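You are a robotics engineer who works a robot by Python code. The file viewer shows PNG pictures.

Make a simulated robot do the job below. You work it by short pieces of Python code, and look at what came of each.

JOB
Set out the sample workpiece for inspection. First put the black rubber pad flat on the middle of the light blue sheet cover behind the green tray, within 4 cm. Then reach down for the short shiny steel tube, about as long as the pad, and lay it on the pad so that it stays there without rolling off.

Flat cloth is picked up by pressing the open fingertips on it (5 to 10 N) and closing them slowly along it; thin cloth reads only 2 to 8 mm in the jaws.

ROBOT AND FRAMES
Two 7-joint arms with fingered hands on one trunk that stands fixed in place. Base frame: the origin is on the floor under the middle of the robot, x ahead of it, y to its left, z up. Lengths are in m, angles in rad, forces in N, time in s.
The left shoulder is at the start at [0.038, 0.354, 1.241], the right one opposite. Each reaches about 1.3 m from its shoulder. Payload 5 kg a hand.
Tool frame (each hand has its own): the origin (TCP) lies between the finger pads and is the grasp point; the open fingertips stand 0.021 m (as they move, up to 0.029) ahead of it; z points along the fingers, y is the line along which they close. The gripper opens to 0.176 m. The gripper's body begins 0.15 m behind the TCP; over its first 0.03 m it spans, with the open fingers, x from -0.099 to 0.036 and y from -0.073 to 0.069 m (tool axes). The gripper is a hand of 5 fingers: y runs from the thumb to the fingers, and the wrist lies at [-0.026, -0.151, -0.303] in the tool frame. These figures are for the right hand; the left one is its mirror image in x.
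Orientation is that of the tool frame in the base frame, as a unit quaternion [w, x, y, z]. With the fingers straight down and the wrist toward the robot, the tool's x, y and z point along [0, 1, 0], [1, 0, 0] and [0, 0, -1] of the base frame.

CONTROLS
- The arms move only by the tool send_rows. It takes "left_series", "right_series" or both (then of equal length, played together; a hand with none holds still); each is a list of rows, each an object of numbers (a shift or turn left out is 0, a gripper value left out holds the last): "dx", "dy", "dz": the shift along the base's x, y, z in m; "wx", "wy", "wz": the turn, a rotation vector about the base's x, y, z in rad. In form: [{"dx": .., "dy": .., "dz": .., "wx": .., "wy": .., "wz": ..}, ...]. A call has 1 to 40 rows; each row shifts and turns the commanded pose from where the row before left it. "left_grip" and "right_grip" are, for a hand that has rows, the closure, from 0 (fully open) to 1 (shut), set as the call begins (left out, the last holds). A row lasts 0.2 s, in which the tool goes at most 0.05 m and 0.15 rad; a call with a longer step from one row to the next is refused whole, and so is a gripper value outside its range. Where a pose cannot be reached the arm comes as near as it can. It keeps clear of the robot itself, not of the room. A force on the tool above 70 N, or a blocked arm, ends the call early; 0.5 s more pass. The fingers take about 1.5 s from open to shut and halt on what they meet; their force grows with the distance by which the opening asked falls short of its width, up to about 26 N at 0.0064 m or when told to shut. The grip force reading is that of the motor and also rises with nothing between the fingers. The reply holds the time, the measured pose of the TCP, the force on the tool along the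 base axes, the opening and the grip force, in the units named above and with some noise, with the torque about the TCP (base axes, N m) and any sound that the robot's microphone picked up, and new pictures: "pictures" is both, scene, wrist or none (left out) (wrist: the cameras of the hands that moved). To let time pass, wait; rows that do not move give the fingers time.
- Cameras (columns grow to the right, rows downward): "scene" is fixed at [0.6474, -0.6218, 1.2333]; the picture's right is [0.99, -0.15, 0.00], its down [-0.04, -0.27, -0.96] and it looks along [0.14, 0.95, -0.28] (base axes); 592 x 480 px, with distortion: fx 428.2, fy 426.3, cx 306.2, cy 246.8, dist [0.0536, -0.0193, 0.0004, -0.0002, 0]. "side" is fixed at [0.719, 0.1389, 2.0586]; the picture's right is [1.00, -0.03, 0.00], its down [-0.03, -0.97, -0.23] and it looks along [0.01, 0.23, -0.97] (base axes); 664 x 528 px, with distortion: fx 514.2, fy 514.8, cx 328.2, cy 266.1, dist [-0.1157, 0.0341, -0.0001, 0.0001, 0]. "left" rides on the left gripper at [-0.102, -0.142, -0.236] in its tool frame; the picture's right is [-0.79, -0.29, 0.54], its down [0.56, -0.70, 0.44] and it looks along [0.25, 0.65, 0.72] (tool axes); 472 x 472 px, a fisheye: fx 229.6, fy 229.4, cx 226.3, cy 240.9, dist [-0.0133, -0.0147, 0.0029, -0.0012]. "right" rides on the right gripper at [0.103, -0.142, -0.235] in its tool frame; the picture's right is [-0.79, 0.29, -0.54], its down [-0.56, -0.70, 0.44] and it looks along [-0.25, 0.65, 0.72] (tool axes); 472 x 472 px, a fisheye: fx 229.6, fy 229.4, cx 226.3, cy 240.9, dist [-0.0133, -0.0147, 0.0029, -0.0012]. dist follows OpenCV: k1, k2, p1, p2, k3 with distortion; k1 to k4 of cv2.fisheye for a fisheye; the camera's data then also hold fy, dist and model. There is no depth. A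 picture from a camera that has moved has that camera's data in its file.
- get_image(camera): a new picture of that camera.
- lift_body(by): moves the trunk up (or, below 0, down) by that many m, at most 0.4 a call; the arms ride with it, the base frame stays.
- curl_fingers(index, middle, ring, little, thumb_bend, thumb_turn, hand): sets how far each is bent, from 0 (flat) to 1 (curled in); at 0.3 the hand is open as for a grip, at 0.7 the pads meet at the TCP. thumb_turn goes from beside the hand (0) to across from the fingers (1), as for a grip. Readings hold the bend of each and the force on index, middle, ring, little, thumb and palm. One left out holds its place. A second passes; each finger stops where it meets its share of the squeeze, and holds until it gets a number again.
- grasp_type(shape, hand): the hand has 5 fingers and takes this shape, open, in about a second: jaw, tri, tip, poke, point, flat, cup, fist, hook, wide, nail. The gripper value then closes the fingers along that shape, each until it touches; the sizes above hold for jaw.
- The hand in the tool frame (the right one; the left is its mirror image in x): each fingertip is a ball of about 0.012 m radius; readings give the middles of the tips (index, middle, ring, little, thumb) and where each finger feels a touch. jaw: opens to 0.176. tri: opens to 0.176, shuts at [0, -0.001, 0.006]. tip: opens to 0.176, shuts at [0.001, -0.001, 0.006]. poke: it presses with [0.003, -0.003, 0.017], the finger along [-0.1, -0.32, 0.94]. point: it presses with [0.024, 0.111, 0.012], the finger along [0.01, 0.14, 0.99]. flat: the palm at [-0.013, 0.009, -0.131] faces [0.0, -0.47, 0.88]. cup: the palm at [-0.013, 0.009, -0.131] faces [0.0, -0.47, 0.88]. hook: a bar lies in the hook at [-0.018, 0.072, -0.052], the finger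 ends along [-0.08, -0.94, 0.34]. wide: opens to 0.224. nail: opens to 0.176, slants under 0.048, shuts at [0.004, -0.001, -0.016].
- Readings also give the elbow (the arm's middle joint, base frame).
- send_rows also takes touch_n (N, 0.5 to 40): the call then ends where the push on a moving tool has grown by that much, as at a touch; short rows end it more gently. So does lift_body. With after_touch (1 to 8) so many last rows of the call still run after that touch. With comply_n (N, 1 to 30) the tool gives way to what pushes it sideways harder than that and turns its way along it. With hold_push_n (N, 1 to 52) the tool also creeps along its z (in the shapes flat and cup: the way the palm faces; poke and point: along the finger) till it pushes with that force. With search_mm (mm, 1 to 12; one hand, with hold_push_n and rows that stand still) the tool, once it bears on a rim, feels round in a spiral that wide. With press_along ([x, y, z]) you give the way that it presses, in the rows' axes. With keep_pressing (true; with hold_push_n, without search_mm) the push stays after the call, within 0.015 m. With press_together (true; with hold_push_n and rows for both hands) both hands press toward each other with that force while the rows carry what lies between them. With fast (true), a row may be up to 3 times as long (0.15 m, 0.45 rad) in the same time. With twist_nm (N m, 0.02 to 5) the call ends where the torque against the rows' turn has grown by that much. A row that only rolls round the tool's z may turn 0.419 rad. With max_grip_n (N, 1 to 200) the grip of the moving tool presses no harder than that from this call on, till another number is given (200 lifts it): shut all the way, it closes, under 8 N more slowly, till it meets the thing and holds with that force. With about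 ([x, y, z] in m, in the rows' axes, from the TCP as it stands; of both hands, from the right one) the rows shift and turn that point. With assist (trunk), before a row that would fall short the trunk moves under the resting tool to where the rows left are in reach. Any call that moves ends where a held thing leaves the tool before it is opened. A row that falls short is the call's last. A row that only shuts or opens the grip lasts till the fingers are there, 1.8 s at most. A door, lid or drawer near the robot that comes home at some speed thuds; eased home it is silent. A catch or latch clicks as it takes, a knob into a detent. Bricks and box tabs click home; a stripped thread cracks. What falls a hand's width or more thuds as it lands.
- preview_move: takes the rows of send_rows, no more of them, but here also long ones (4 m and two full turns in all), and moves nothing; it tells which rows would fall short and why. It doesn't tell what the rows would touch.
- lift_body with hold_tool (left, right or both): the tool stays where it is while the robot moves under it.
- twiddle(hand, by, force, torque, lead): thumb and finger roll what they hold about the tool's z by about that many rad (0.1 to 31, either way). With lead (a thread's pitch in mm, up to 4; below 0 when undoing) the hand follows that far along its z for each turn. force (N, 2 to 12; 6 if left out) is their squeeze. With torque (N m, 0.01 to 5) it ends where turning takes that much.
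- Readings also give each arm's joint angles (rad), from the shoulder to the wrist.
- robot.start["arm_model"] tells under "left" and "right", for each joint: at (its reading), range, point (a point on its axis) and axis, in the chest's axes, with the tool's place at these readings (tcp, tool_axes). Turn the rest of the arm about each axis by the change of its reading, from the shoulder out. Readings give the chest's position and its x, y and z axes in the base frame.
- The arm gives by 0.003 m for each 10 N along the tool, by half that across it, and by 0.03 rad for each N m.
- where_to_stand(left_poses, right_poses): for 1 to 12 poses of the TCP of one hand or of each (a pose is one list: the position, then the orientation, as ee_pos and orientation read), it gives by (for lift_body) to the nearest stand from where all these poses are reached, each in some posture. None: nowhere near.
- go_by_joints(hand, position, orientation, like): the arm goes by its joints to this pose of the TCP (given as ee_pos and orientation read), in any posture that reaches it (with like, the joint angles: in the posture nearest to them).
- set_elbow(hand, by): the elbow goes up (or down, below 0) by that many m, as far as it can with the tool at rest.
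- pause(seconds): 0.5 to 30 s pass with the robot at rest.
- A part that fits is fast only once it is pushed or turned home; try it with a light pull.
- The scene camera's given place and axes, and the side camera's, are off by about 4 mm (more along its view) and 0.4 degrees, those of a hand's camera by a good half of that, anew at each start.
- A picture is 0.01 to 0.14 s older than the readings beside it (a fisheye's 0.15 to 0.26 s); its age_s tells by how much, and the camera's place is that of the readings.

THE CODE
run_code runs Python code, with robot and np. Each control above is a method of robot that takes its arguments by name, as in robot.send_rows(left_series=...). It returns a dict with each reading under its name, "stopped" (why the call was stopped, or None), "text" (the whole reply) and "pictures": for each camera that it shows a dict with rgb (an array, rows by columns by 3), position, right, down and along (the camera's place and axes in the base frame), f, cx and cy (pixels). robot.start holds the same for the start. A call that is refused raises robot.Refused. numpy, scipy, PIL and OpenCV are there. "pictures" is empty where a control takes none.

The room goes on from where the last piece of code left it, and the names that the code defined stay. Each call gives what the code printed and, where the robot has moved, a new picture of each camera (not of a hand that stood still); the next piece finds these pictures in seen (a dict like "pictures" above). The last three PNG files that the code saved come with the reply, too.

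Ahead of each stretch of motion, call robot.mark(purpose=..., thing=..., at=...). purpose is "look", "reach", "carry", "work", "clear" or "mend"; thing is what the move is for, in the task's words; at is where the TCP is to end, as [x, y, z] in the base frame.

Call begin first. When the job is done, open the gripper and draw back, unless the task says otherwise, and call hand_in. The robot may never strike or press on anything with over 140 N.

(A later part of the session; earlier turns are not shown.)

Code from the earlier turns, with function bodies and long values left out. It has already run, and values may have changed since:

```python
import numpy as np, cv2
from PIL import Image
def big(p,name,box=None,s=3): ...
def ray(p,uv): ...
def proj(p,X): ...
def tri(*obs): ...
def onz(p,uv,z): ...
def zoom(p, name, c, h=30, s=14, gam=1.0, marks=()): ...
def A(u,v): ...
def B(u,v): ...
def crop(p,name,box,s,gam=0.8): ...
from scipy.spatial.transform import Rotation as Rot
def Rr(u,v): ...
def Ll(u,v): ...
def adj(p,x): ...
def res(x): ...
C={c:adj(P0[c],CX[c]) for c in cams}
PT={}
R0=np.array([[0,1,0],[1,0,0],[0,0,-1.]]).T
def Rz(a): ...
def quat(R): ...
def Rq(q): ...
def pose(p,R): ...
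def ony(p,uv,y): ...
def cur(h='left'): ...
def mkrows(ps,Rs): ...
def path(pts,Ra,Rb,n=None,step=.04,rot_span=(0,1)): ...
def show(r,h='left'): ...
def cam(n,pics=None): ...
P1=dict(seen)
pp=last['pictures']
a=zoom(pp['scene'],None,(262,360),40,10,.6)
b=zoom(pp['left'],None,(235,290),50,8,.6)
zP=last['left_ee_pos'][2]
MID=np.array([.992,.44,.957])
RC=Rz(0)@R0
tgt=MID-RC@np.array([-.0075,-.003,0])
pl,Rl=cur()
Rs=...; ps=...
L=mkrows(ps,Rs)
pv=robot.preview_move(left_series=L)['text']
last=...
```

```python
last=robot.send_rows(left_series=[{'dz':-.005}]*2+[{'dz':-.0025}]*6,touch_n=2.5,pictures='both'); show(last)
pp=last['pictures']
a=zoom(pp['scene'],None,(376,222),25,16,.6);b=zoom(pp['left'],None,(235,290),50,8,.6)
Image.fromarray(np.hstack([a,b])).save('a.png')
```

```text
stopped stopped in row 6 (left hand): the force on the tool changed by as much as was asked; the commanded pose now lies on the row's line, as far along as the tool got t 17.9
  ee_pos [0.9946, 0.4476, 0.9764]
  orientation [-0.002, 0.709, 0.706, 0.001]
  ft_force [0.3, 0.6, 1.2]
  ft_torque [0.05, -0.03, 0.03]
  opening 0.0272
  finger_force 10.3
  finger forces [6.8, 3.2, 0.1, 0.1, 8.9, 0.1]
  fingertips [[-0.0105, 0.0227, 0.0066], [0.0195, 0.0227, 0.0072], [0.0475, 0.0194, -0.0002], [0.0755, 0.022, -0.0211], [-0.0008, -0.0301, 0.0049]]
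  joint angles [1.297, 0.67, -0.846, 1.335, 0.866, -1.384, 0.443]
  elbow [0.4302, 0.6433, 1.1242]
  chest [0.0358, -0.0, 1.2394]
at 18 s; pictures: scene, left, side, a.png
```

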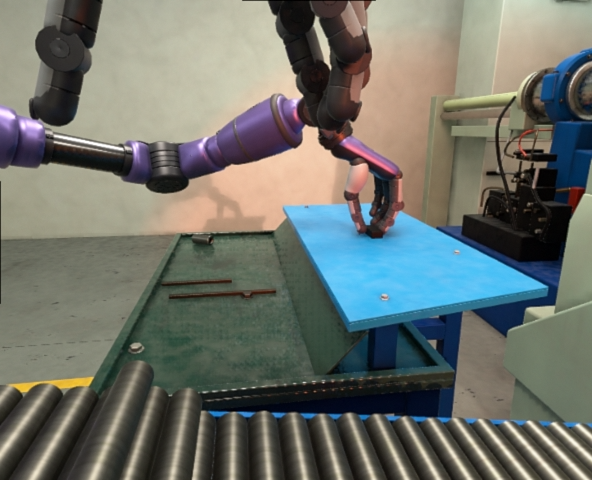

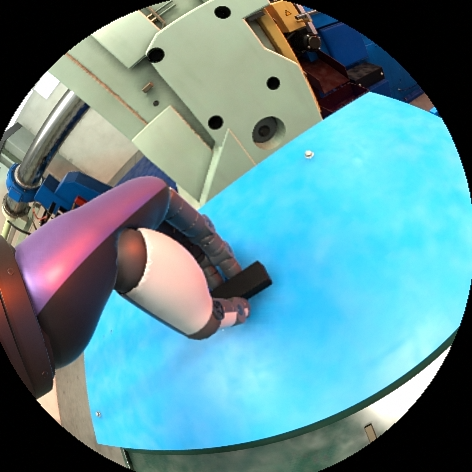

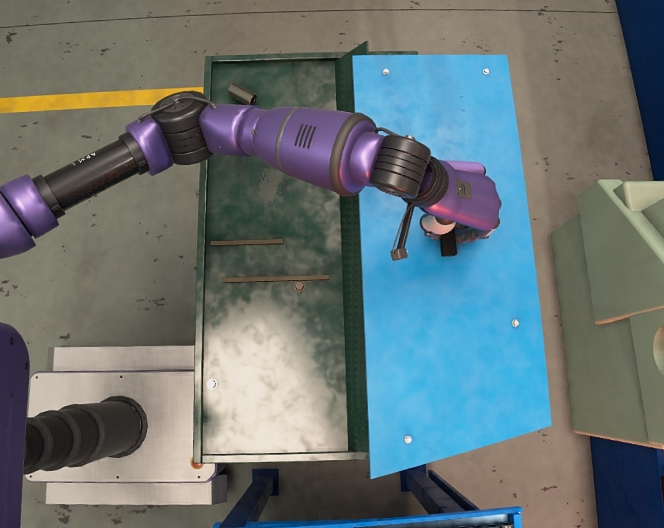

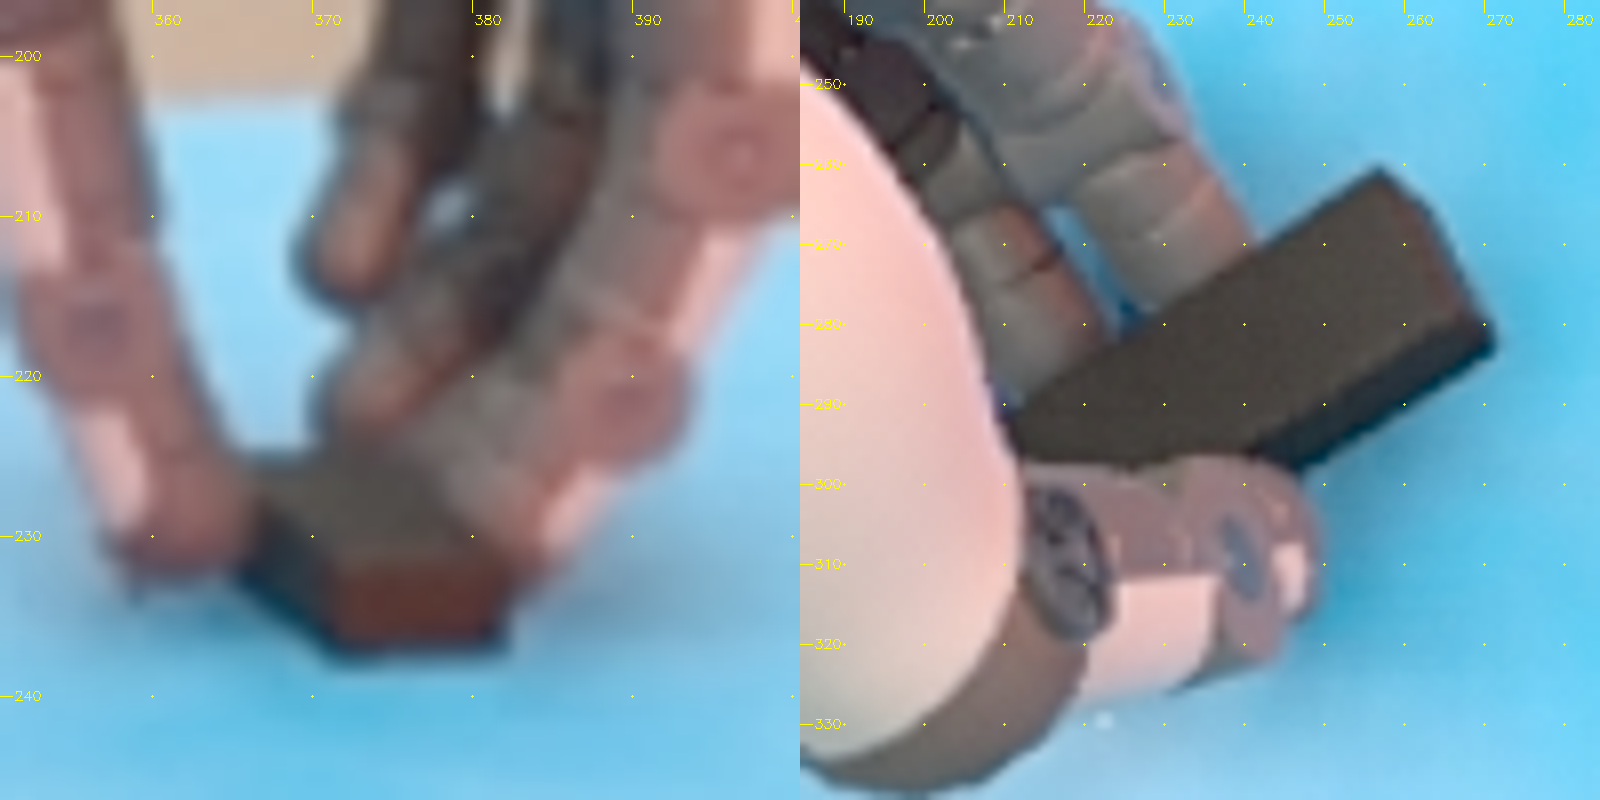

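```python
tubeA=np.array([.5405,.862,.85]); tubeB=np.array([.4842,.8981,.85]); tc=(tubeA+tubeB)/2
yawT=np.degrees(np.arctan2(*(tubeA-tubeB)[[1,0]]))+90; RT=Rz(yawT)@R0; print(tc,yawT)
gT=tc+RT[:,0]*.003
pl,Rl=cur()
up=pl+[0,0,.03]
ps,Rs=path([pl,pl+[0,0,.12],[.80,.62,1.11],[gT[0]+.01,gT[1]-.01,1.08],[gT[0],gT[1],.95]],Rl,RT,step=.042,rot_span=(.12,.88))
L=mkrows(ps,Rs); pv=robot.preview_move(left_series=L)['text']; print(len(L),pv); print(ps.round(3))
if 'every row is in reach' in pv:
    robot.mark(purpose='clear',thing='black rubber pad',at=[float(v) for v in pl])
    last=robot.send_rows(left_series=[{}]*2,left_grip=.63); show(last)
    if last['left_opening']>.045:
        robot.mark(purpose='reach',thing='short shiny steel tube',at=[float(gT[0]),float(gT[1]),.853])
        last=robot.send_rows(left_series=L); show(last)
```

```text
[0.51235 0.88005 0.85   ] 57.33168997935324
21 every row is in reach
left fingertips at the last pose, as now bent (base frame): [[0.532, 0.896, 0.944], [0.507, 0.911, 0.944], [0.481, 0.924, 0.951], [0.46, 0.941, 0.972], [0.495, 0.856, 0.946]]
[[0.995 0.448 0.976]
 [0.994 0.448 0.99 ]
 [0.99  0.452 1.017]
 [0.974 0.466 1.052]
 [0.949 0.488 1.075]
 [0.92  0.514 1.088]
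 [0.89  0.54  1.095]
 [0.86  0.568 1.099]
 [0.829 0.595 1.1  ]
 [0.798 0.622 1.1  ]
 [0.768 0.649 1.099]
 [0.737 0.677 1.097]
 [0.707 0.704 1.095]
 [0.676 0.731 1.091]
 [0.646 0.758 1.085]
 [0.616 0.785 1.077]
 [0.587 0.811 1.064]
 [0.56  0.836 1.047]
 [0.535 0.858 1.023]
 [0.518 0.874 0.989]
 [0.511 0.88  0.963]
 [0.51  0.882 0.95 ]]
stopped None t 19.9
  ee_pos [0.9948, 0.4472, 0.9766]
  orientation [-0.002, 0.708, 0.706, 0.001]
  ft_force [0.2, 0.0, 0.6]
  ft_torque [-0.01, -0.06, -0.01]
  opening 0.066
  finger_force 0.2
  finger forces [1.5, 0.0, 0.0, 0.0, 0.1, 0.1]
  fingertips [[-0.011, 0.0433, 0.0076], [0.0191, 0.0449, 0.0061], [0.0481, 0.0456, 0.001], [0.0745, 0.0488, -0.0216], [0.0, -0.0471, 0.0047]]
  joint angles [1.297, 0.67, -0.846, 1.337, 0.866, -1.384, 0.445]
  elbow [0.4302, 0.6433, 1.1242]
  chest [0.0359, -0.0, 1.2395]
stopped None t 25.3
  ee_pos [0.5109, 0.8825, 0.9519]
  orientation [0.0, 0.283, 0.959, 0.0]
  ft_force [-0.1, 0.8, 0.3]
  ft_torque [-0.05, 0.01, 0.02]
  opening 0.0659
  finger_force 0.0
  finger forces [0.0, 0.1, 0.0, 0.0, 0.0, 0.0]
  fingertips [[-0.0105, 0.0446, 0.0069], [0.0191, 0.0448, 0.0068], [0.0483, 0.0449, 0.0001], [0.0745, 0.0488, -0.0216], [0.0, -0.0471, 0.0047]]
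  joint angles [0.922, 1.932, -0.991, 2.091, 1.066, -1.18, 1.417]
  elbow [-0.0573, 0.8317, 1.3513]
  chest [0.0356, 0.0009, 1.2394]
at 25 s; pictures: scene, left, side
```

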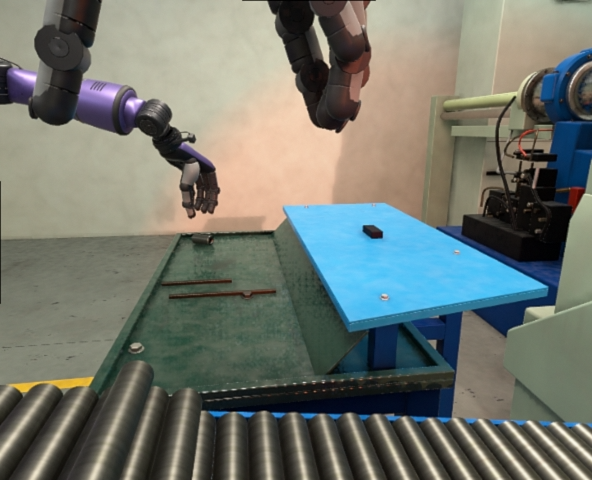

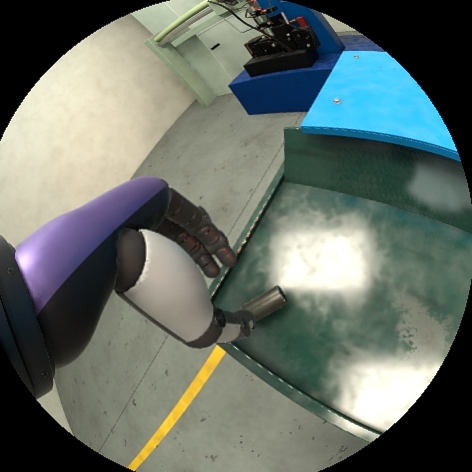

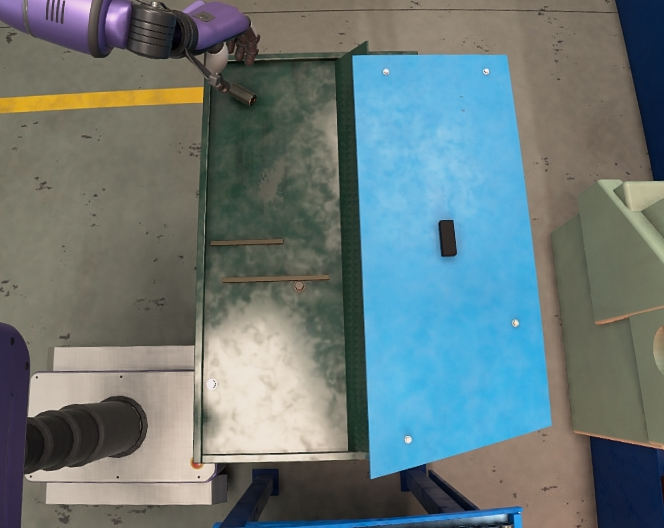

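```python
P2=dict(seen)
def cylpts(c,yaw,Lh,r,n=16):
    a=np.array([np.cos(np.radians(yaw)),np.sin(np.radians(yaw)),0]); b=np.array([-a[1],a[0],0])
    return [c+s*Lh*a+r*(np.cos(t)*b+np.sin(t)*np.array([0,0,1])) for s in (-1,1) for t in np.linspace(0,2*np.pi,n,endpoint=False)]
mk=cylpts(np.array([.5124,.880,.8475]),-32.7,.0335,.0165)
a=zoom(cam('left'),None,(262,305),35,12,.6,marks=mk)
a2=zoom(cam('left'),None,(262,305),35,12,.6)
Image.fromarray(np.hstack([a,a2])).save('a.png')
a=zoom(seen['scene'],None,(373,231),20,18,.6);b=zoom(seen['side'],None,(448,238),24,15,.6)
Image.fromarray(np.hstack([a,b])).save('b.png')
a=zoom(cam('scene'),None,(203,239),20,18,.7,marks=mk);b=zoom(cam('side',P1),None,(243,95),20,18,.7,marks=mk)
Image.fromarray(np.hstack([a,b])).save('c.png')
print(proj(cam('left'),PT['b1']),proj(cam('left'),PT['b2']),proj(cam('left'),PT['c_ln']))
```

```text
[337.01556529  99.77681109] [356.27752888  55.48120164] [299.26820752 126.14455478]
at 25 s; pictures: a.png, b.png, c.png
```

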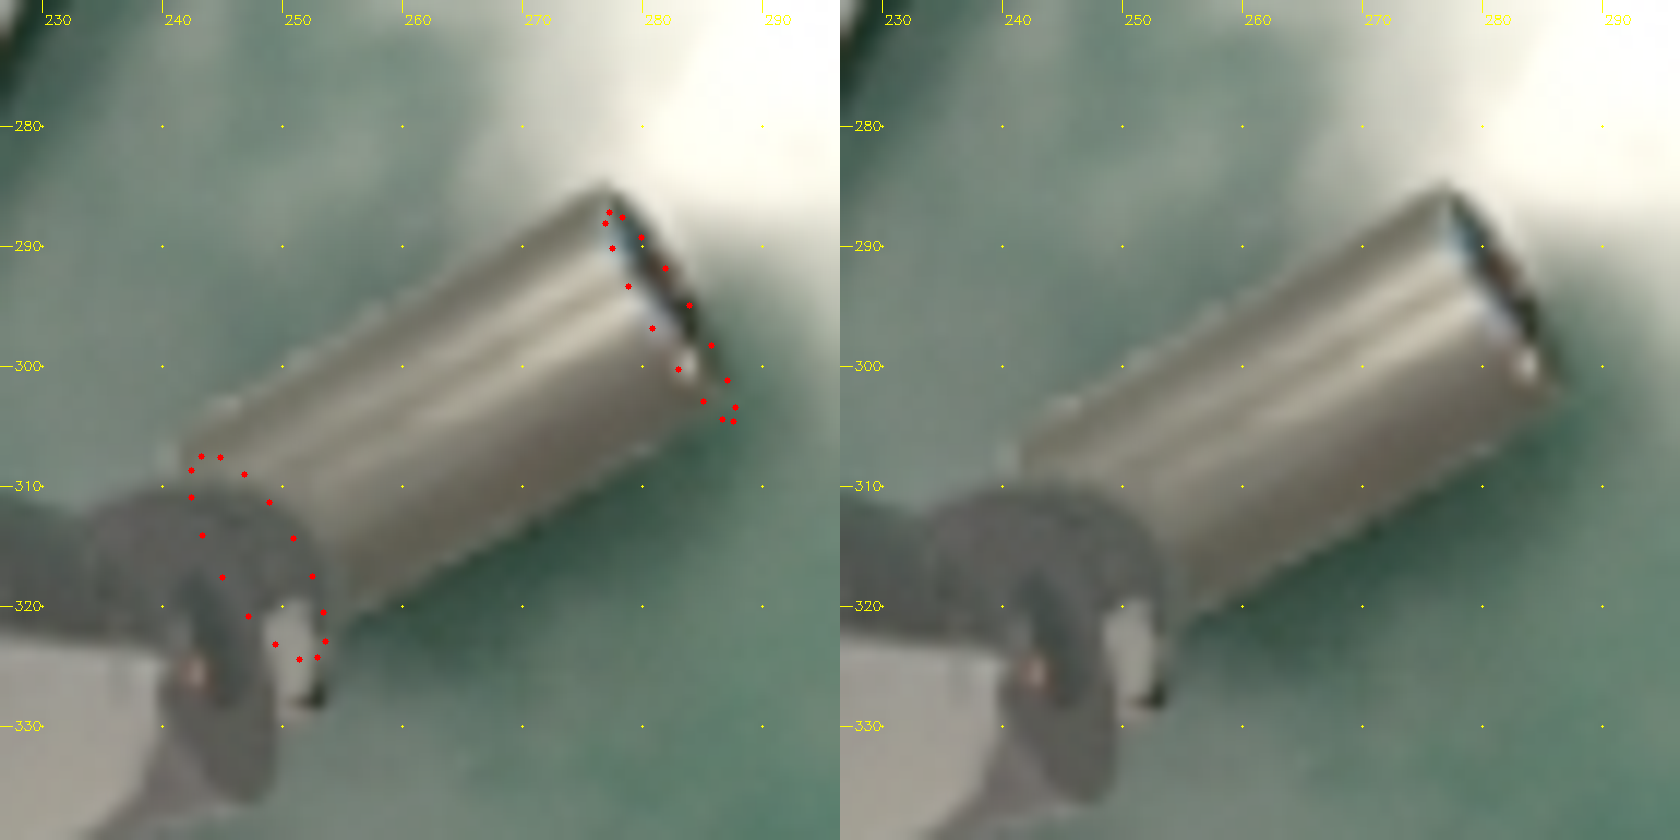

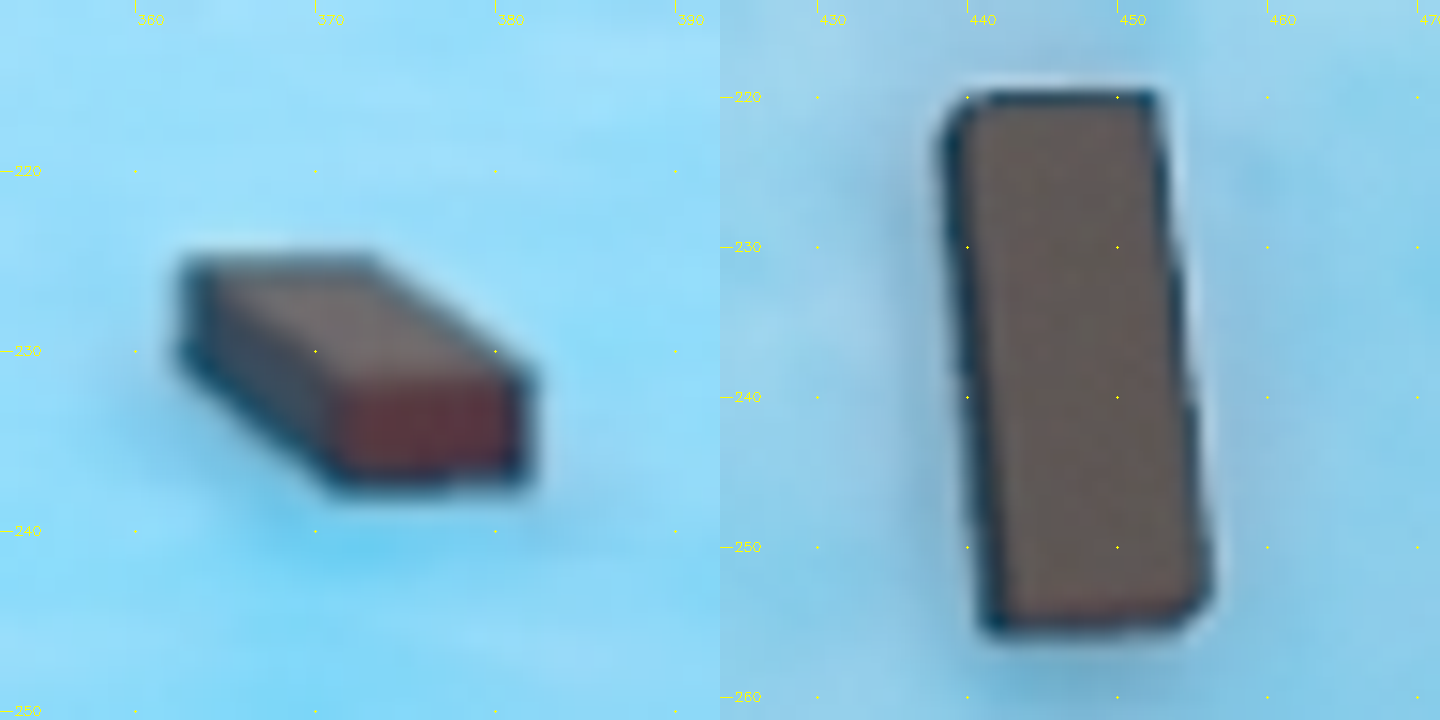

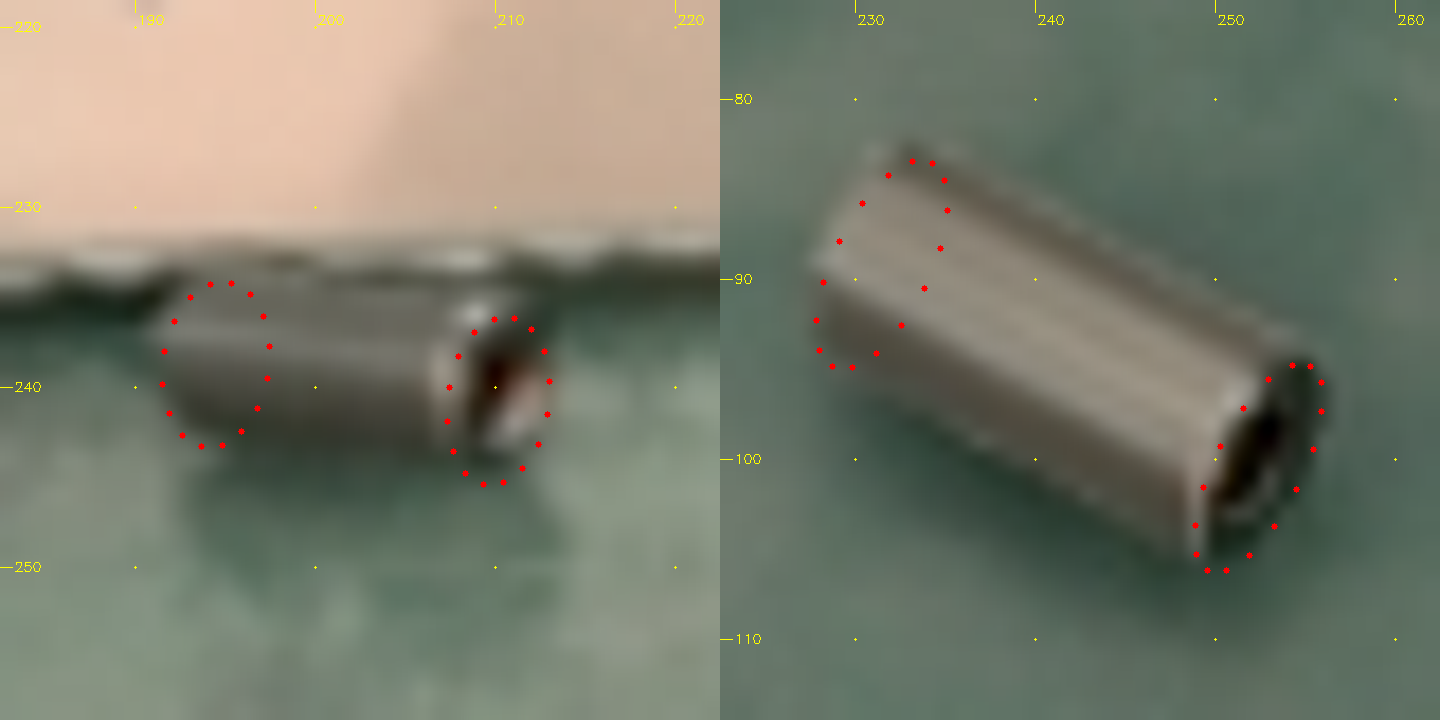

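```python
cl=cam('left')
eA=tri((C['scene'],(210,239.6)),(C['side'],(252.3,99.6)),(cl,(281.7,293.7))); eB=tri((C['scene'],(194,238)),(C['side'],(231,88.6)),(cl,(247,314)))
print(eA,eB)
for z in (.8475,.850):
    print(z,onz(cl,(281.7,293.7),z),onz(cl,(247,314),z))
pq=[tri((C['scene'],a),(C['side'],b)) for a,b in [((362.7,224.9),(440,219.7)),((373.2,224.7),(452.7,219.6)),((382.2,231.2),(456.3,253.7)),((370.7,231.4),(442.7,254))]]
for x in pq: print(x)
PQ=np.array([x[0] for x in pq]); print(PQ.mean(0)); d=PQ[0]+PQ[1]-PQ[2]-PQ[3]; print(np.degrees(np.arctan2(d[1],d[0])))
```

```text
(array([0.5413, 0.8623, 0.8521]), [array([ 0.4, -0.1]), array([ 0.2, -0.1]), array([-0.2,  1. ])]) (array([0.484 , 0.8993, 0.8503]), [array([ 0.5, -0.1]), array([ 0.3, -0.3]), array([-0.2,  1.4])])
0.8475 [0.5432 0.865  0.8475] [0.486  0.9019 0.8475]
0.85 [0.543  0.8639 0.85  ] [0.4862 0.9004 0.85  ]
(array([0.9761, 0.4792, 0.9769]), [array([ 0., -0.]), array([-0.,  0.])])
(array([1.0051, 0.4788, 0.9766]), [array([-0.1, -0. ]), array([0.2, 0. ])])
(array([1.0055, 0.4013, 0.9769]), [array([ 0.2, -0.1]), array([-0.2, -0. ])])
(array([0.9752, 0.4013, 0.9774]), [array([ 0.3, -0.1]), array([-0.3, -0. ])])
[0.990475 0.44015  0.97695 ]
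89.8156512812116
at 25 s; pictures: none, as the robot has not moved
```

```python
tc=np.array([.514,.8827,.847]); gT=tc+RT[:,0]*.004; gT[2]=.853
pl,Rl=cur()
ps,Rs=path([pl,[gT[0],gT[1],.91],[gT[0],gT[1],.862]],Rl,RT,n=6)
last=robot.send_rows(left_series=mkrows(ps,Rs)); show(last)
if not last['stopped']:
    pl,Rl=cur(); dz=float(gT[2]-pl[2])
    last=robot.send_rows(left_series=[{'dz':dz/2}]*2,touch_n=3,pictures='wrist'); show(last)
    if not last['stopped'] and max(last['left_finger forces'])<1:
        last=robot.send_rows(left_series=[{}]*5,left_grip=1.0,max_grip_n=15,pictures='both'); show(last)
        pp=last['pictures']
        a=zoom(pp['scene'],None,(203,232),25,16,.6);b=zoom(pp['left'],None,(235,290),50,8,.6)
        Image.fromarray(np.hstack([a,b])).save('a.png')
```

```text
stopped None t 26.9
  ee_pos [0.5111, 0.8825, 0.8614]
  orientation [0.0, 0.28, 0.96, 0.0]
  ft_force [-0.1, 0.0, 0.7]
  ft_torque [0.02, 0.02, 0.02]
  opening 0.0659
  finger_force 0.1
  finger forces [0.1, 0.1, 0.0, 0.0, 0.0, 0.0]
  fingertips [[-0.0105, 0.0446, 0.0069], [0.0191, 0.0448, 0.0068], [0.0483, 0.0449, 0.0001], [0.0745, 0.0488, -0.0216], [0.0, -0.0471, 0.0047]]
  joint angles [0.852, 1.881, -1.108, 2.084, 0.906, -1.077, 1.566]
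  elbow [-0.0346, 0.8399, 1.3347]
  chest [0.0357, 0.0009, 1.2394]
stopped None t 27.9
  ee_pos [0.5108, 0.884, 0.8535]
  orientation [0.0, 0.28, 0.96, 0.0]
  ft_force [0.6, 0.0, 0.6]
  ft_torque [0.05, 0.0, -0.03]
  opening 0.0659
  finger_force 0.0
  finger forces [0.0, 0.0, 0.0, 0.1, 0.0, 0.1]
  fingertips [[-0.0105, 0.0446, 0.0069], [0.0191, 0.0448, 0.0068], [0.0483, 0.0449, 0.0001], [0.0745, 0.0488, -0.0216], [0.0, -0.0471, 0.0047]]
  joint angles [0.845, 1.874, -1.119, 2.079, 0.894, -1.068, 1.578]
  elbow [-0.0312, 0.8387, 1.3312]
  chest [0.0354, 0.0007, 1.2394]
stopped None t 30.6
  ee_pos [0.5112, 0.8841, 0.8536]
  orientation [0.0, 0.28, 0.96, 0.0]
  ft_force [0.6, 0.3, -0.1]
  ft_torque [0.04, 0.0, 0.0]
  opening 0.0281
  finger_force 14.8
  finger forces [8.5, 5.1, 0.0, 0.0, 13.3, 0.0]
  fingertips [[-0.0099, 0.0249, 0.0068], [0.0197, 0.0257, 0.0069], [0.0484, 0.0195, -0.0001], [0.074, 0.0242, -0.022], [0.0004, -0.0299, 0.0051]]
  joint angles [0.845, 1.874, -1.119, 2.079, 0.892, -1.066, 1.578]
  elbow [-0.0312, 0.8387, 1.3312]
  chest [0.0356, 0.0008, 1.2394]
at 31 s; pictures: scene, left, side, a.png
```

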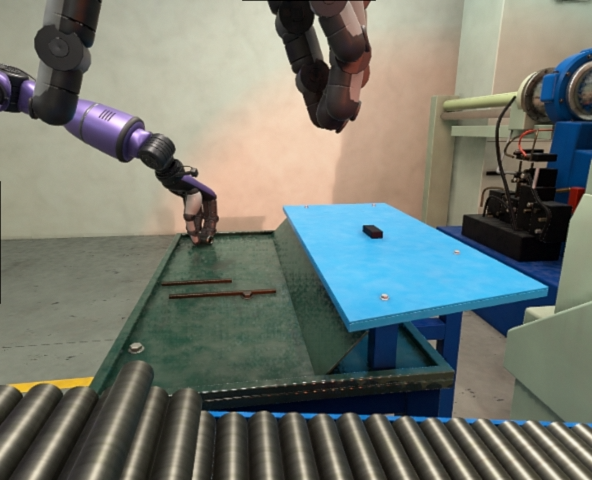

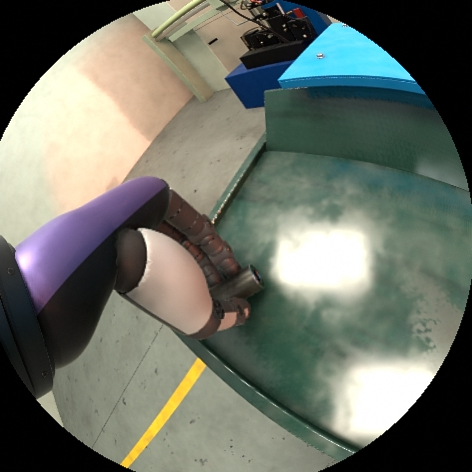

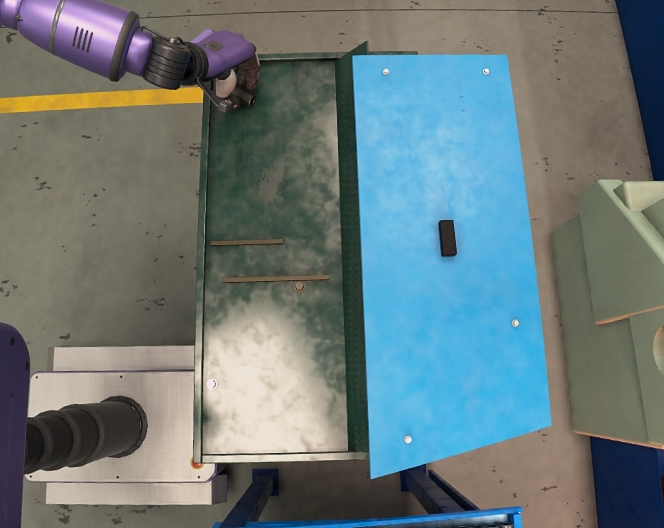

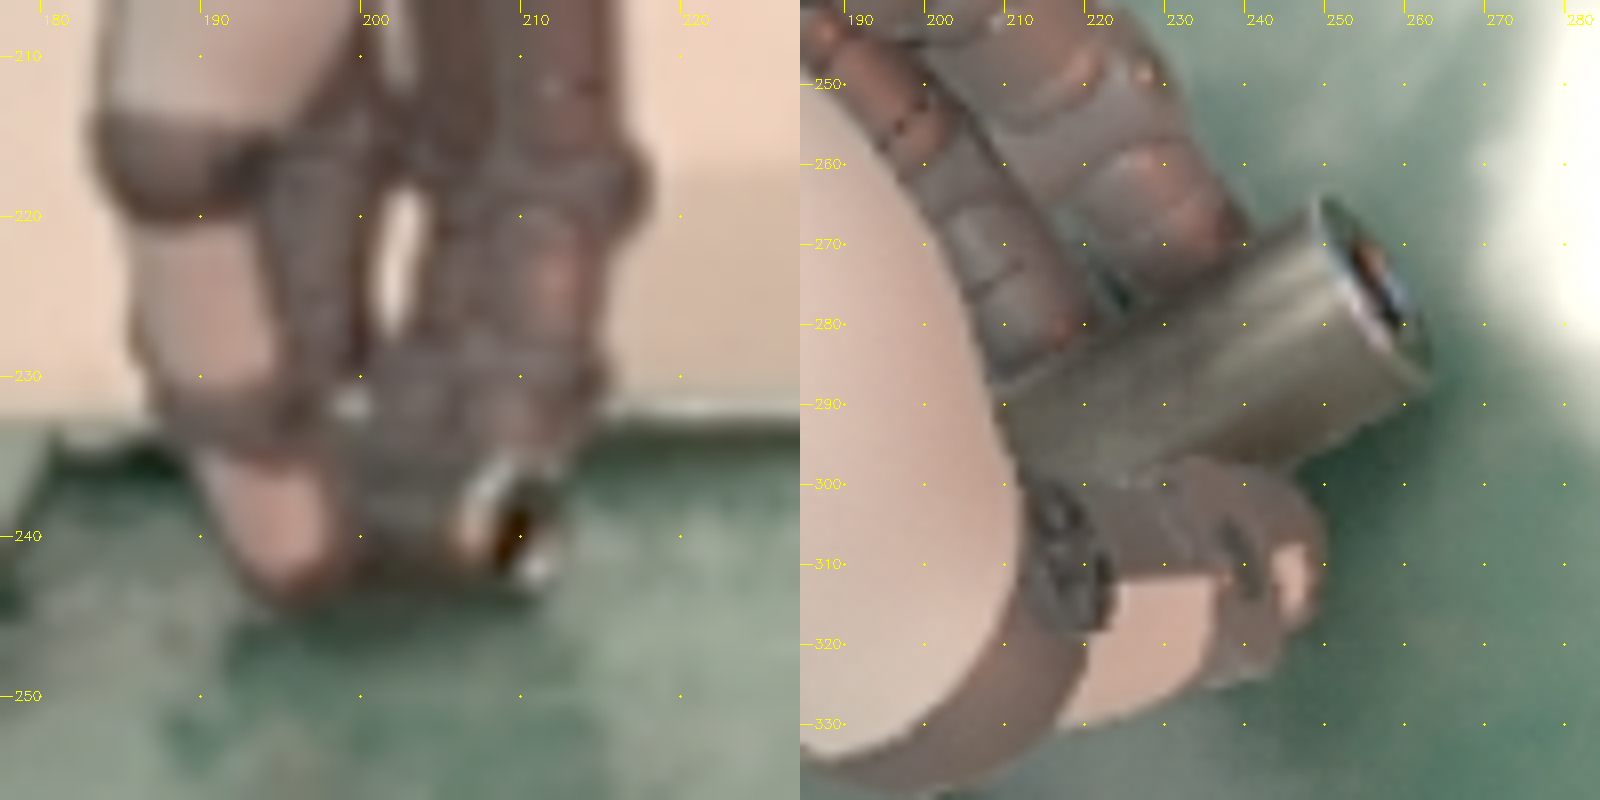

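```python
pl,Rl=cur(); zT=pl[2]
cl=cam('left'); o,d=ray(cl,(256.4,276.3)); ot=Rl.T@(o-pl); dt=Rl.T@d
e=ot+dt*(-.0023-ot[1])/dt[1]; e2=ot+dt*(.0065-ot[2])/dt[2]; print('tube end in tool',e,e2)
xoff=(e[0]+e2[0])/2+.0335
tgtT=np.array([.9908+.0023,.440-xoff,.9745+zT-.830]); print(tgtT)
ps,Rs=path([pl,pl+[0,0,.16],[.62,.77,1.11],[tgtT[0]-.01,tgtT[1]+.01,1.13],tgtT+[0,0,.02]],Rl,RC,step=.038,rot_span=(.15,.85))
L=mkrows(ps,Rs); pv=robot.preview_move(left_series=L)['text']; print(len(L),pv); print(ps.round(3))
if 'every row is in reach' in pv:
    robot.mark(purpose='carry',thing='short shiny steel tube',at=[float(v) for v in tgtT])
    last=robot.send_rows(left_series=L); show(last)
```

```text
tube end in tool [-0.03650656 -0.0023      0.00824377] [-0.03698237 -0.00331983  0.0065    ]
[0.9931     0.44324446 0.9981    ]
24 every row is in reach
left fingertips at the last pose, as now bent (base frame): [[1.017, 0.433, 1.01], [1.018, 0.463, 1.01], [1.012, 0.491, 1.017], [1.016, 0.517, 1.039], [0.962, 0.443, 1.012]]
[[0.511 0.884 0.854]
 [0.511 0.884 0.866]
 [0.512 0.883 0.891]
 [0.516 0.879 0.929]
 [0.524 0.871 0.965]
 [0.538 0.857 0.998]
 [0.556 0.839 1.025]
 [0.579 0.817 1.046]
 [0.603 0.794 1.062]
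 [0.63  0.769 1.074]
 [0.656 0.744 1.083]
 [0.684 0.719 1.091]
 [0.711 0.694 1.097]
 [0.739 0.669 1.102]
 [0.767 0.644 1.106]
 [0.795 0.619 1.109]
 [0.824 0.594 1.11 ]
 [0.852 0.568 1.11 ]
 [0.88  0.543 1.107]
 [0.908 0.519 1.102]
 [0.936 0.494 1.093]
 [0.962 0.472 1.077]
 [0.983 0.453 1.053]
 [0.991 0.445 1.03 ]
 [0.993 0.443 1.018]]
stopped stopped in row 4 (left hand): the held thing left the tool; the commanded pose is now the measured one t 31.8
  ee_pos [0.5127, 0.8803, 0.9002]
  orientation [0.003, 0.28, 0.96, 0.001]
  ft_force [0.6, 1.1, -1.8]
  ft_torque [-0.2, 0.0, -0.09]
  opening 0.0089
  finger_force 0.0
  finger forces [0.1, 0.1, 0.0, 0.0, 0.0, 0.0]
  fingertips [[-0.0114, 0.0163, 0.0075], [0.019, 0.0168, 0.0078], [0.0484, 0.0131, -0.0002], [0.0737, 0.017, -0.0224], [-0.0004, -0.0199, 0.0054]]
  joint angles [0.897, 1.902, -1.07, 2.1, 0.969, -1.127, 1.515]
  elbow [-0.046, 0.8374, 1.3405]
  chest [0.0356, 0.0009, 1.2396]
at 32 s; pictures: scene, left, side
```

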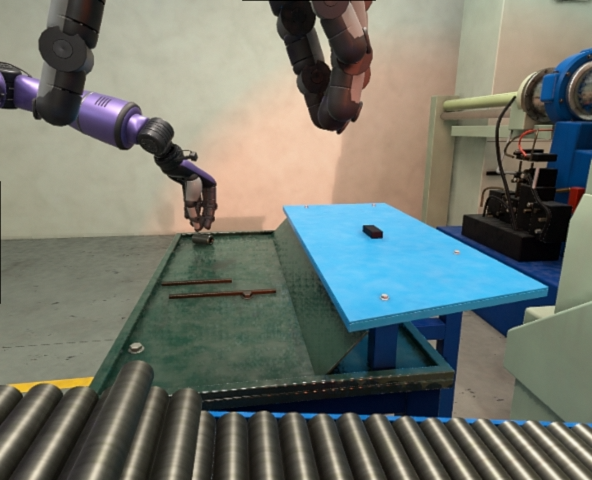

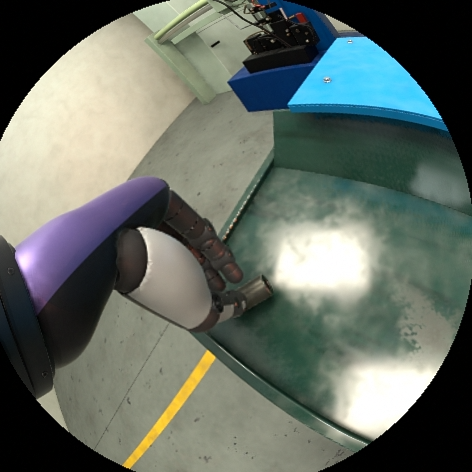

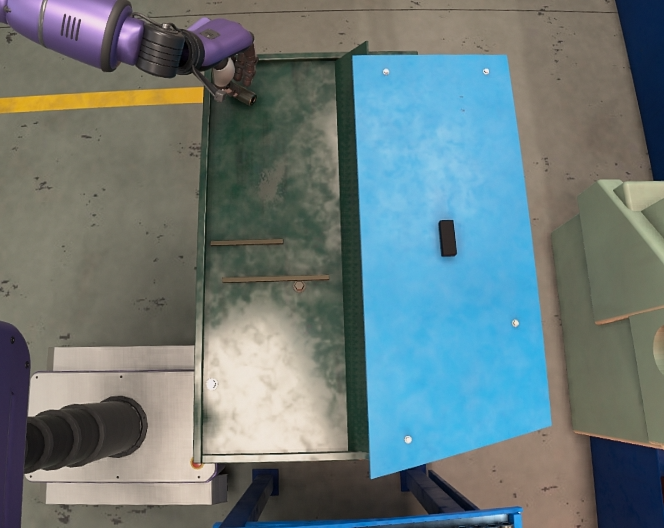

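```python
print(last['text'])
im={c:robot.get_image(camera=c) for c in ('scene','side','left')}
print(im['left'].keys())
P3={c:im[c]['pictures'][c] for c in im}
print(im['left']['text'][:1500])
mk=cylpts(np.array([.514,.8827,.847]),-32.7,.0335,.0165)
a=zoom(cam('left',P3),None,(250,295),35,12,.6,marks=mk)
a2=zoom(cam('left'),None,(250,295),35,12,.6,marks=mk)
Image.fromarray(np.hstack([a,a2])).save('a.png')
a=zoom(cam('scene',P3),None,(203,232),20,18,.7,marks=mk);b=zoom(cam('side',P3),None,(243,95),20,18,.7,marks=mk)
Image.fromarray(np.hstack([a,b])).save('c.png')
```

```text
time_s: 31.8
left_ee_pos: [0.5127, 0.8803, 0.9002]
left_orientation: [0.003, 0.28, 0.96, 0.001]
left_ft_force: [0.6, 1.1, -1.8]
left_ft_torque: [-0.2, 0.0, -0.09]
left_opening: 0.0089
left_finger_force: 0.0
left_shape: jaw
left_bend: [0.68, 0.68, 0.7, 0.7, 0.68, 1.0]
left_finger forces: [0.1, 0.1, 0.0, 0.0, 0.0, 0.0]
left_fingertips: [[-0.0114, 0.0163, 0.0075], [0.019, 0.0168, 0.0078], [0.0484, 0.0131, -0.0002], [0.0737, 0.017, -0.0224], [-0.0004, -0.0199, 0.0054]]
left_joint angles: [0.897, 1.902, -1.07, 2.1, 0.969, -1.127, 1.515]
left_elbow: [-0.046, 0.8374, 1.3405]
right_ee_pos: [0.6214, -0.2707, 1.2491]
right_orientation: [0.0, 0.707, 0.707, -0.002]
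right_ft_force: [0.8, 1.2, -0.7]
right_ft_torque: [-0.23, 0.12, 0.0]
right_opening: 0.1758
right_finger_force: 0.1
right_shape: jaw
right_bend: [0.3, 0.3, 0.3, 0.3, 0.3, 0.97]
right_finger forces: [0.0, 0.0, 0.0, 0.0, 0.0, 0.0]
right_fingertips: [[0.011, 0.1003, 0.0059], [-0.0196, 0.1, 0.0072], [-0.0478, 0.1014, -0.0002], [-0.0757, 0.0975, -0.0319], [0.0009, -0.1007, 0.0035]]
right_joint angles: [2.035, 0.871, -1.255, 2.147, 1.489, -1.759, 1.239]
right_elbow: [0.3544, -0.716, 1.3818]
left joints allow a turn about the tool's z of: [0.698, -1.047]
trunk travel left (down, up): [-0.398, 0.403]
chest position: [0.0356, 0.0009, 1.2396]
chest axes: [[0.9963, -0.0001, -0.0857], [0.0, 1.0, -0.0011], [0.0857, 0.0011, 0.9963]]
stopped in row 4 (left hand): the held thing left the tool; the commanded pose is now the measured one
dict_keys(['stopped', 'text', 'taken', 'pictures'])
taken
at 32 s; pictures: a.png, c.png
```

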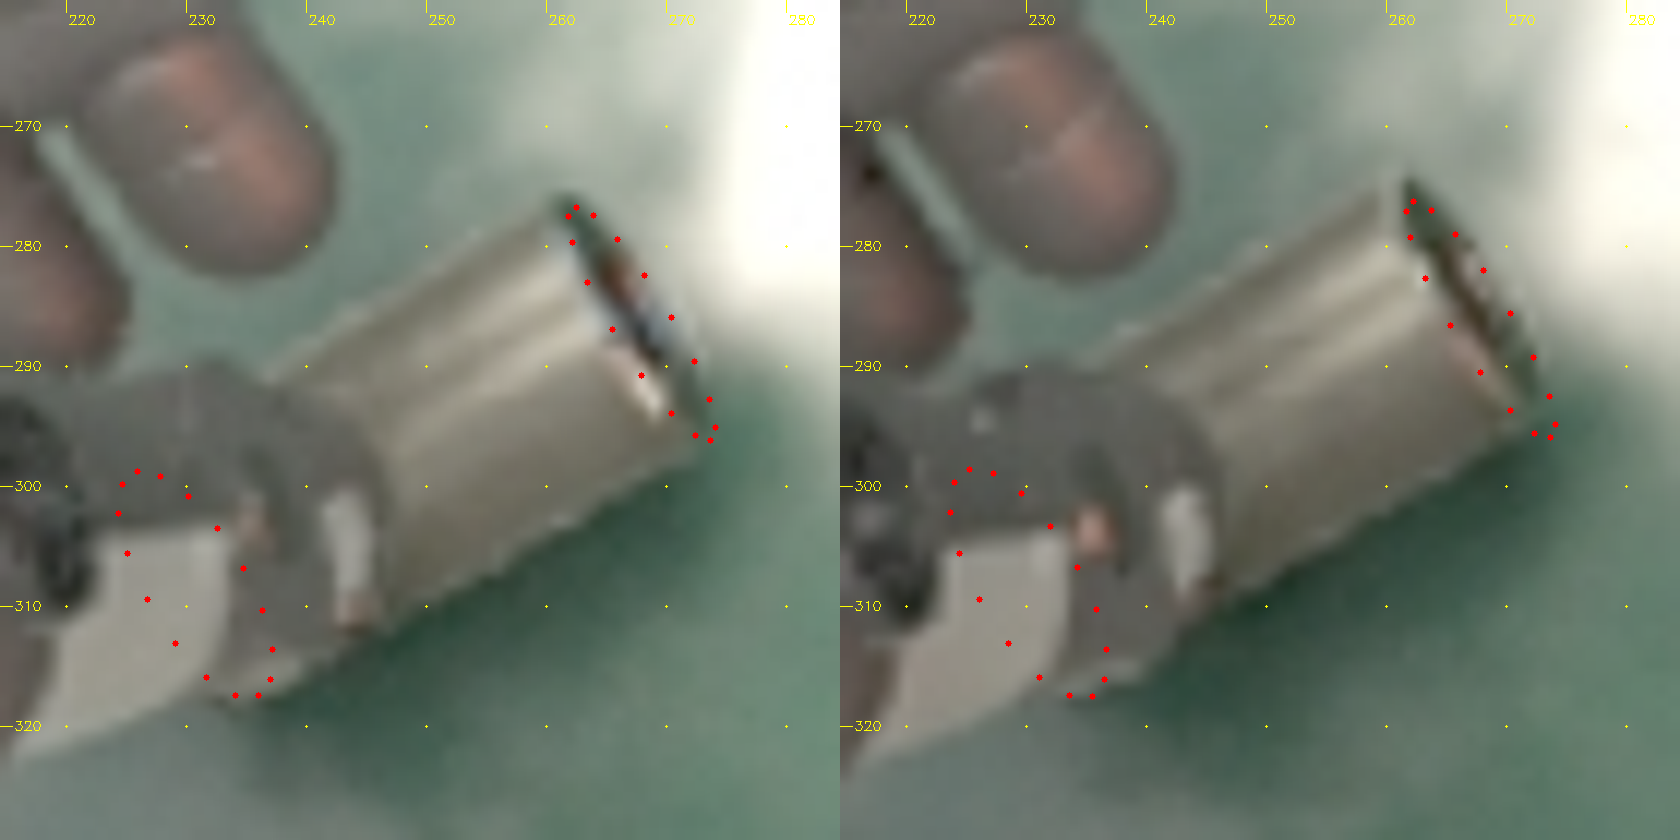

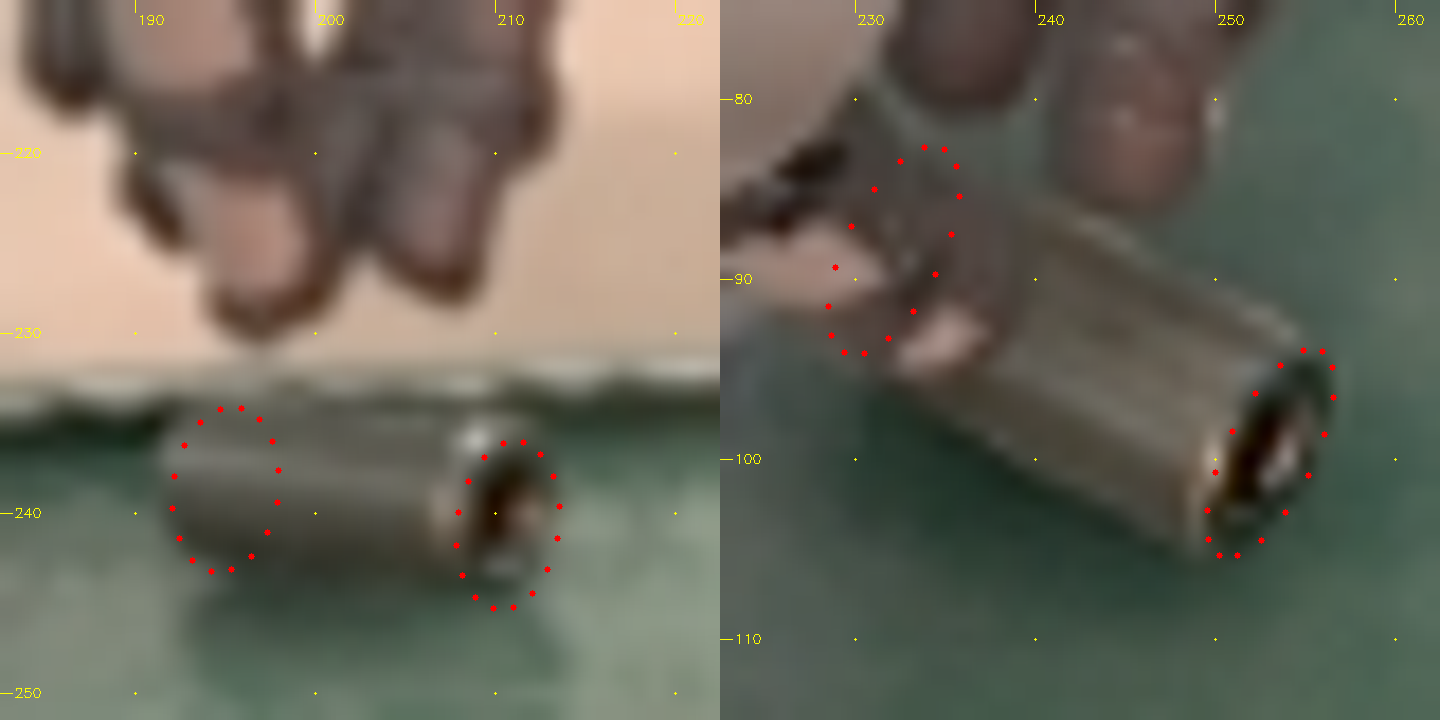

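```python
def Rx_tool(deg): return Rot.from_rotvec([np.radians(deg),0,0]).as_matrix()
RT2=RT@Rx_tool(-1.5)
print('thumb/finger z',(RT2@np.array([0,-.04,.0047]))[2],(RT2@np.array([0,.039,.007]))[2])
g2=np.array([.5105,.8838,.85])
pl,Rl=cur()
robot.mark(purpose='mend',thing='short shiny steel tube',at=[float(v) for v in g2])
zs=[pl[2],.899,.897,.893,.884,.872,.862]
fr=[0,.3,.7,1,1,1,1]
w=Rot.from_matrix(RT2@Rl.T).as_rotvec()
ps=[np.r_[pl[:2]+(g2[:2]-pl[:2])*f,z] for f,z in zip(fr,zs)]
Rs=[Rot.from_rotvec(w*f).as_matrix()@Rl for f in fr]
last=robot.send_rows(left_series=mkrows(ps,Rs),left_grip=.69,max_grip_n=200); show(last)
if not last['stopped']:
    last=robot.send_rows(left_series=[{'dz':-.004}]+[{'dz':-.002}]*7,touch_n=2.5,pictures='both'); show(last)
    pp=last['pictures']
    a=zoom(pp['scene'],None,(203,232),25,16,.6);b=zoom(pp['left'],None,(235,290),50,8,.6)
    Image.fromarray(np.hstack([a,b])).save('a.png')
```

```text
thumb/finger z -0.005745467359700045 -0.005976700290821847
stopped None t 33.6
  ee_pos [0.5119, 0.8839, 0.8641]
  orientation [0.005, 0.279, 0.96, 0.015]
  ft_force [-0.5, -0.1, -0.5]
  ft_torque [-0.02, -0.02, 0.0]
  opening 0.053
  finger_force 0.1
  finger forces [0.0, 0.1, 0.1, 0.1, 0.0, 0.0]
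  fingertips [[-0.0111, 0.0396, 0.0067], [0.0188, 0.0391, 0.0064], [0.0481, 0.0399, -0.0002], [0.075, 0.0441, -0.0197], [-0.0007, -0.0408, 0.0056]]
  joint angles [0.864, 1.885, -1.127, 2.103, 0.859, -1.082, 1.599]
  elbow [-0.0368, 0.8411, 1.3356]
  chest [0.035, -0.0003, 1.2395]
stopped stopped in row 7 (left hand): the force on the tool changed by as much as was asked; the commanded pose now lies on the row's line, as far along as the tool got t 35.6
  ee_pos [0.5118, 0.8844, 0.8516]
  orientation [0.005, 0.279, 0.96, 0.015]
  ft_force [-0.3, 0.5, 0.4]
  ft_torque [-0.04, 0.03, 0.0]
  opening 0.0535
  finger_force 0.0
  finger forces [0.1, 0.0, 0.1, 0.1, 0.7, 0.0]
  fingertips [[-0.0111, 0.0396, 0.0067], [0.0188, 0.0391, 0.0064], [0.0481, 0.0399, -0.0002], [0.075, 0.0441, -0.0197], [-0.0007, -0.0408, 0.0056]]
  joint angles [0.852, 1.873, -1.141, 2.1, 0.836, -1.072, 1.621]
  elbow [-0.0334, 0.8403, 1.3331]
  chest [0.035, -0.0003, 1.2395]
at 36 s; pictures: scene, left, side, a.png
```

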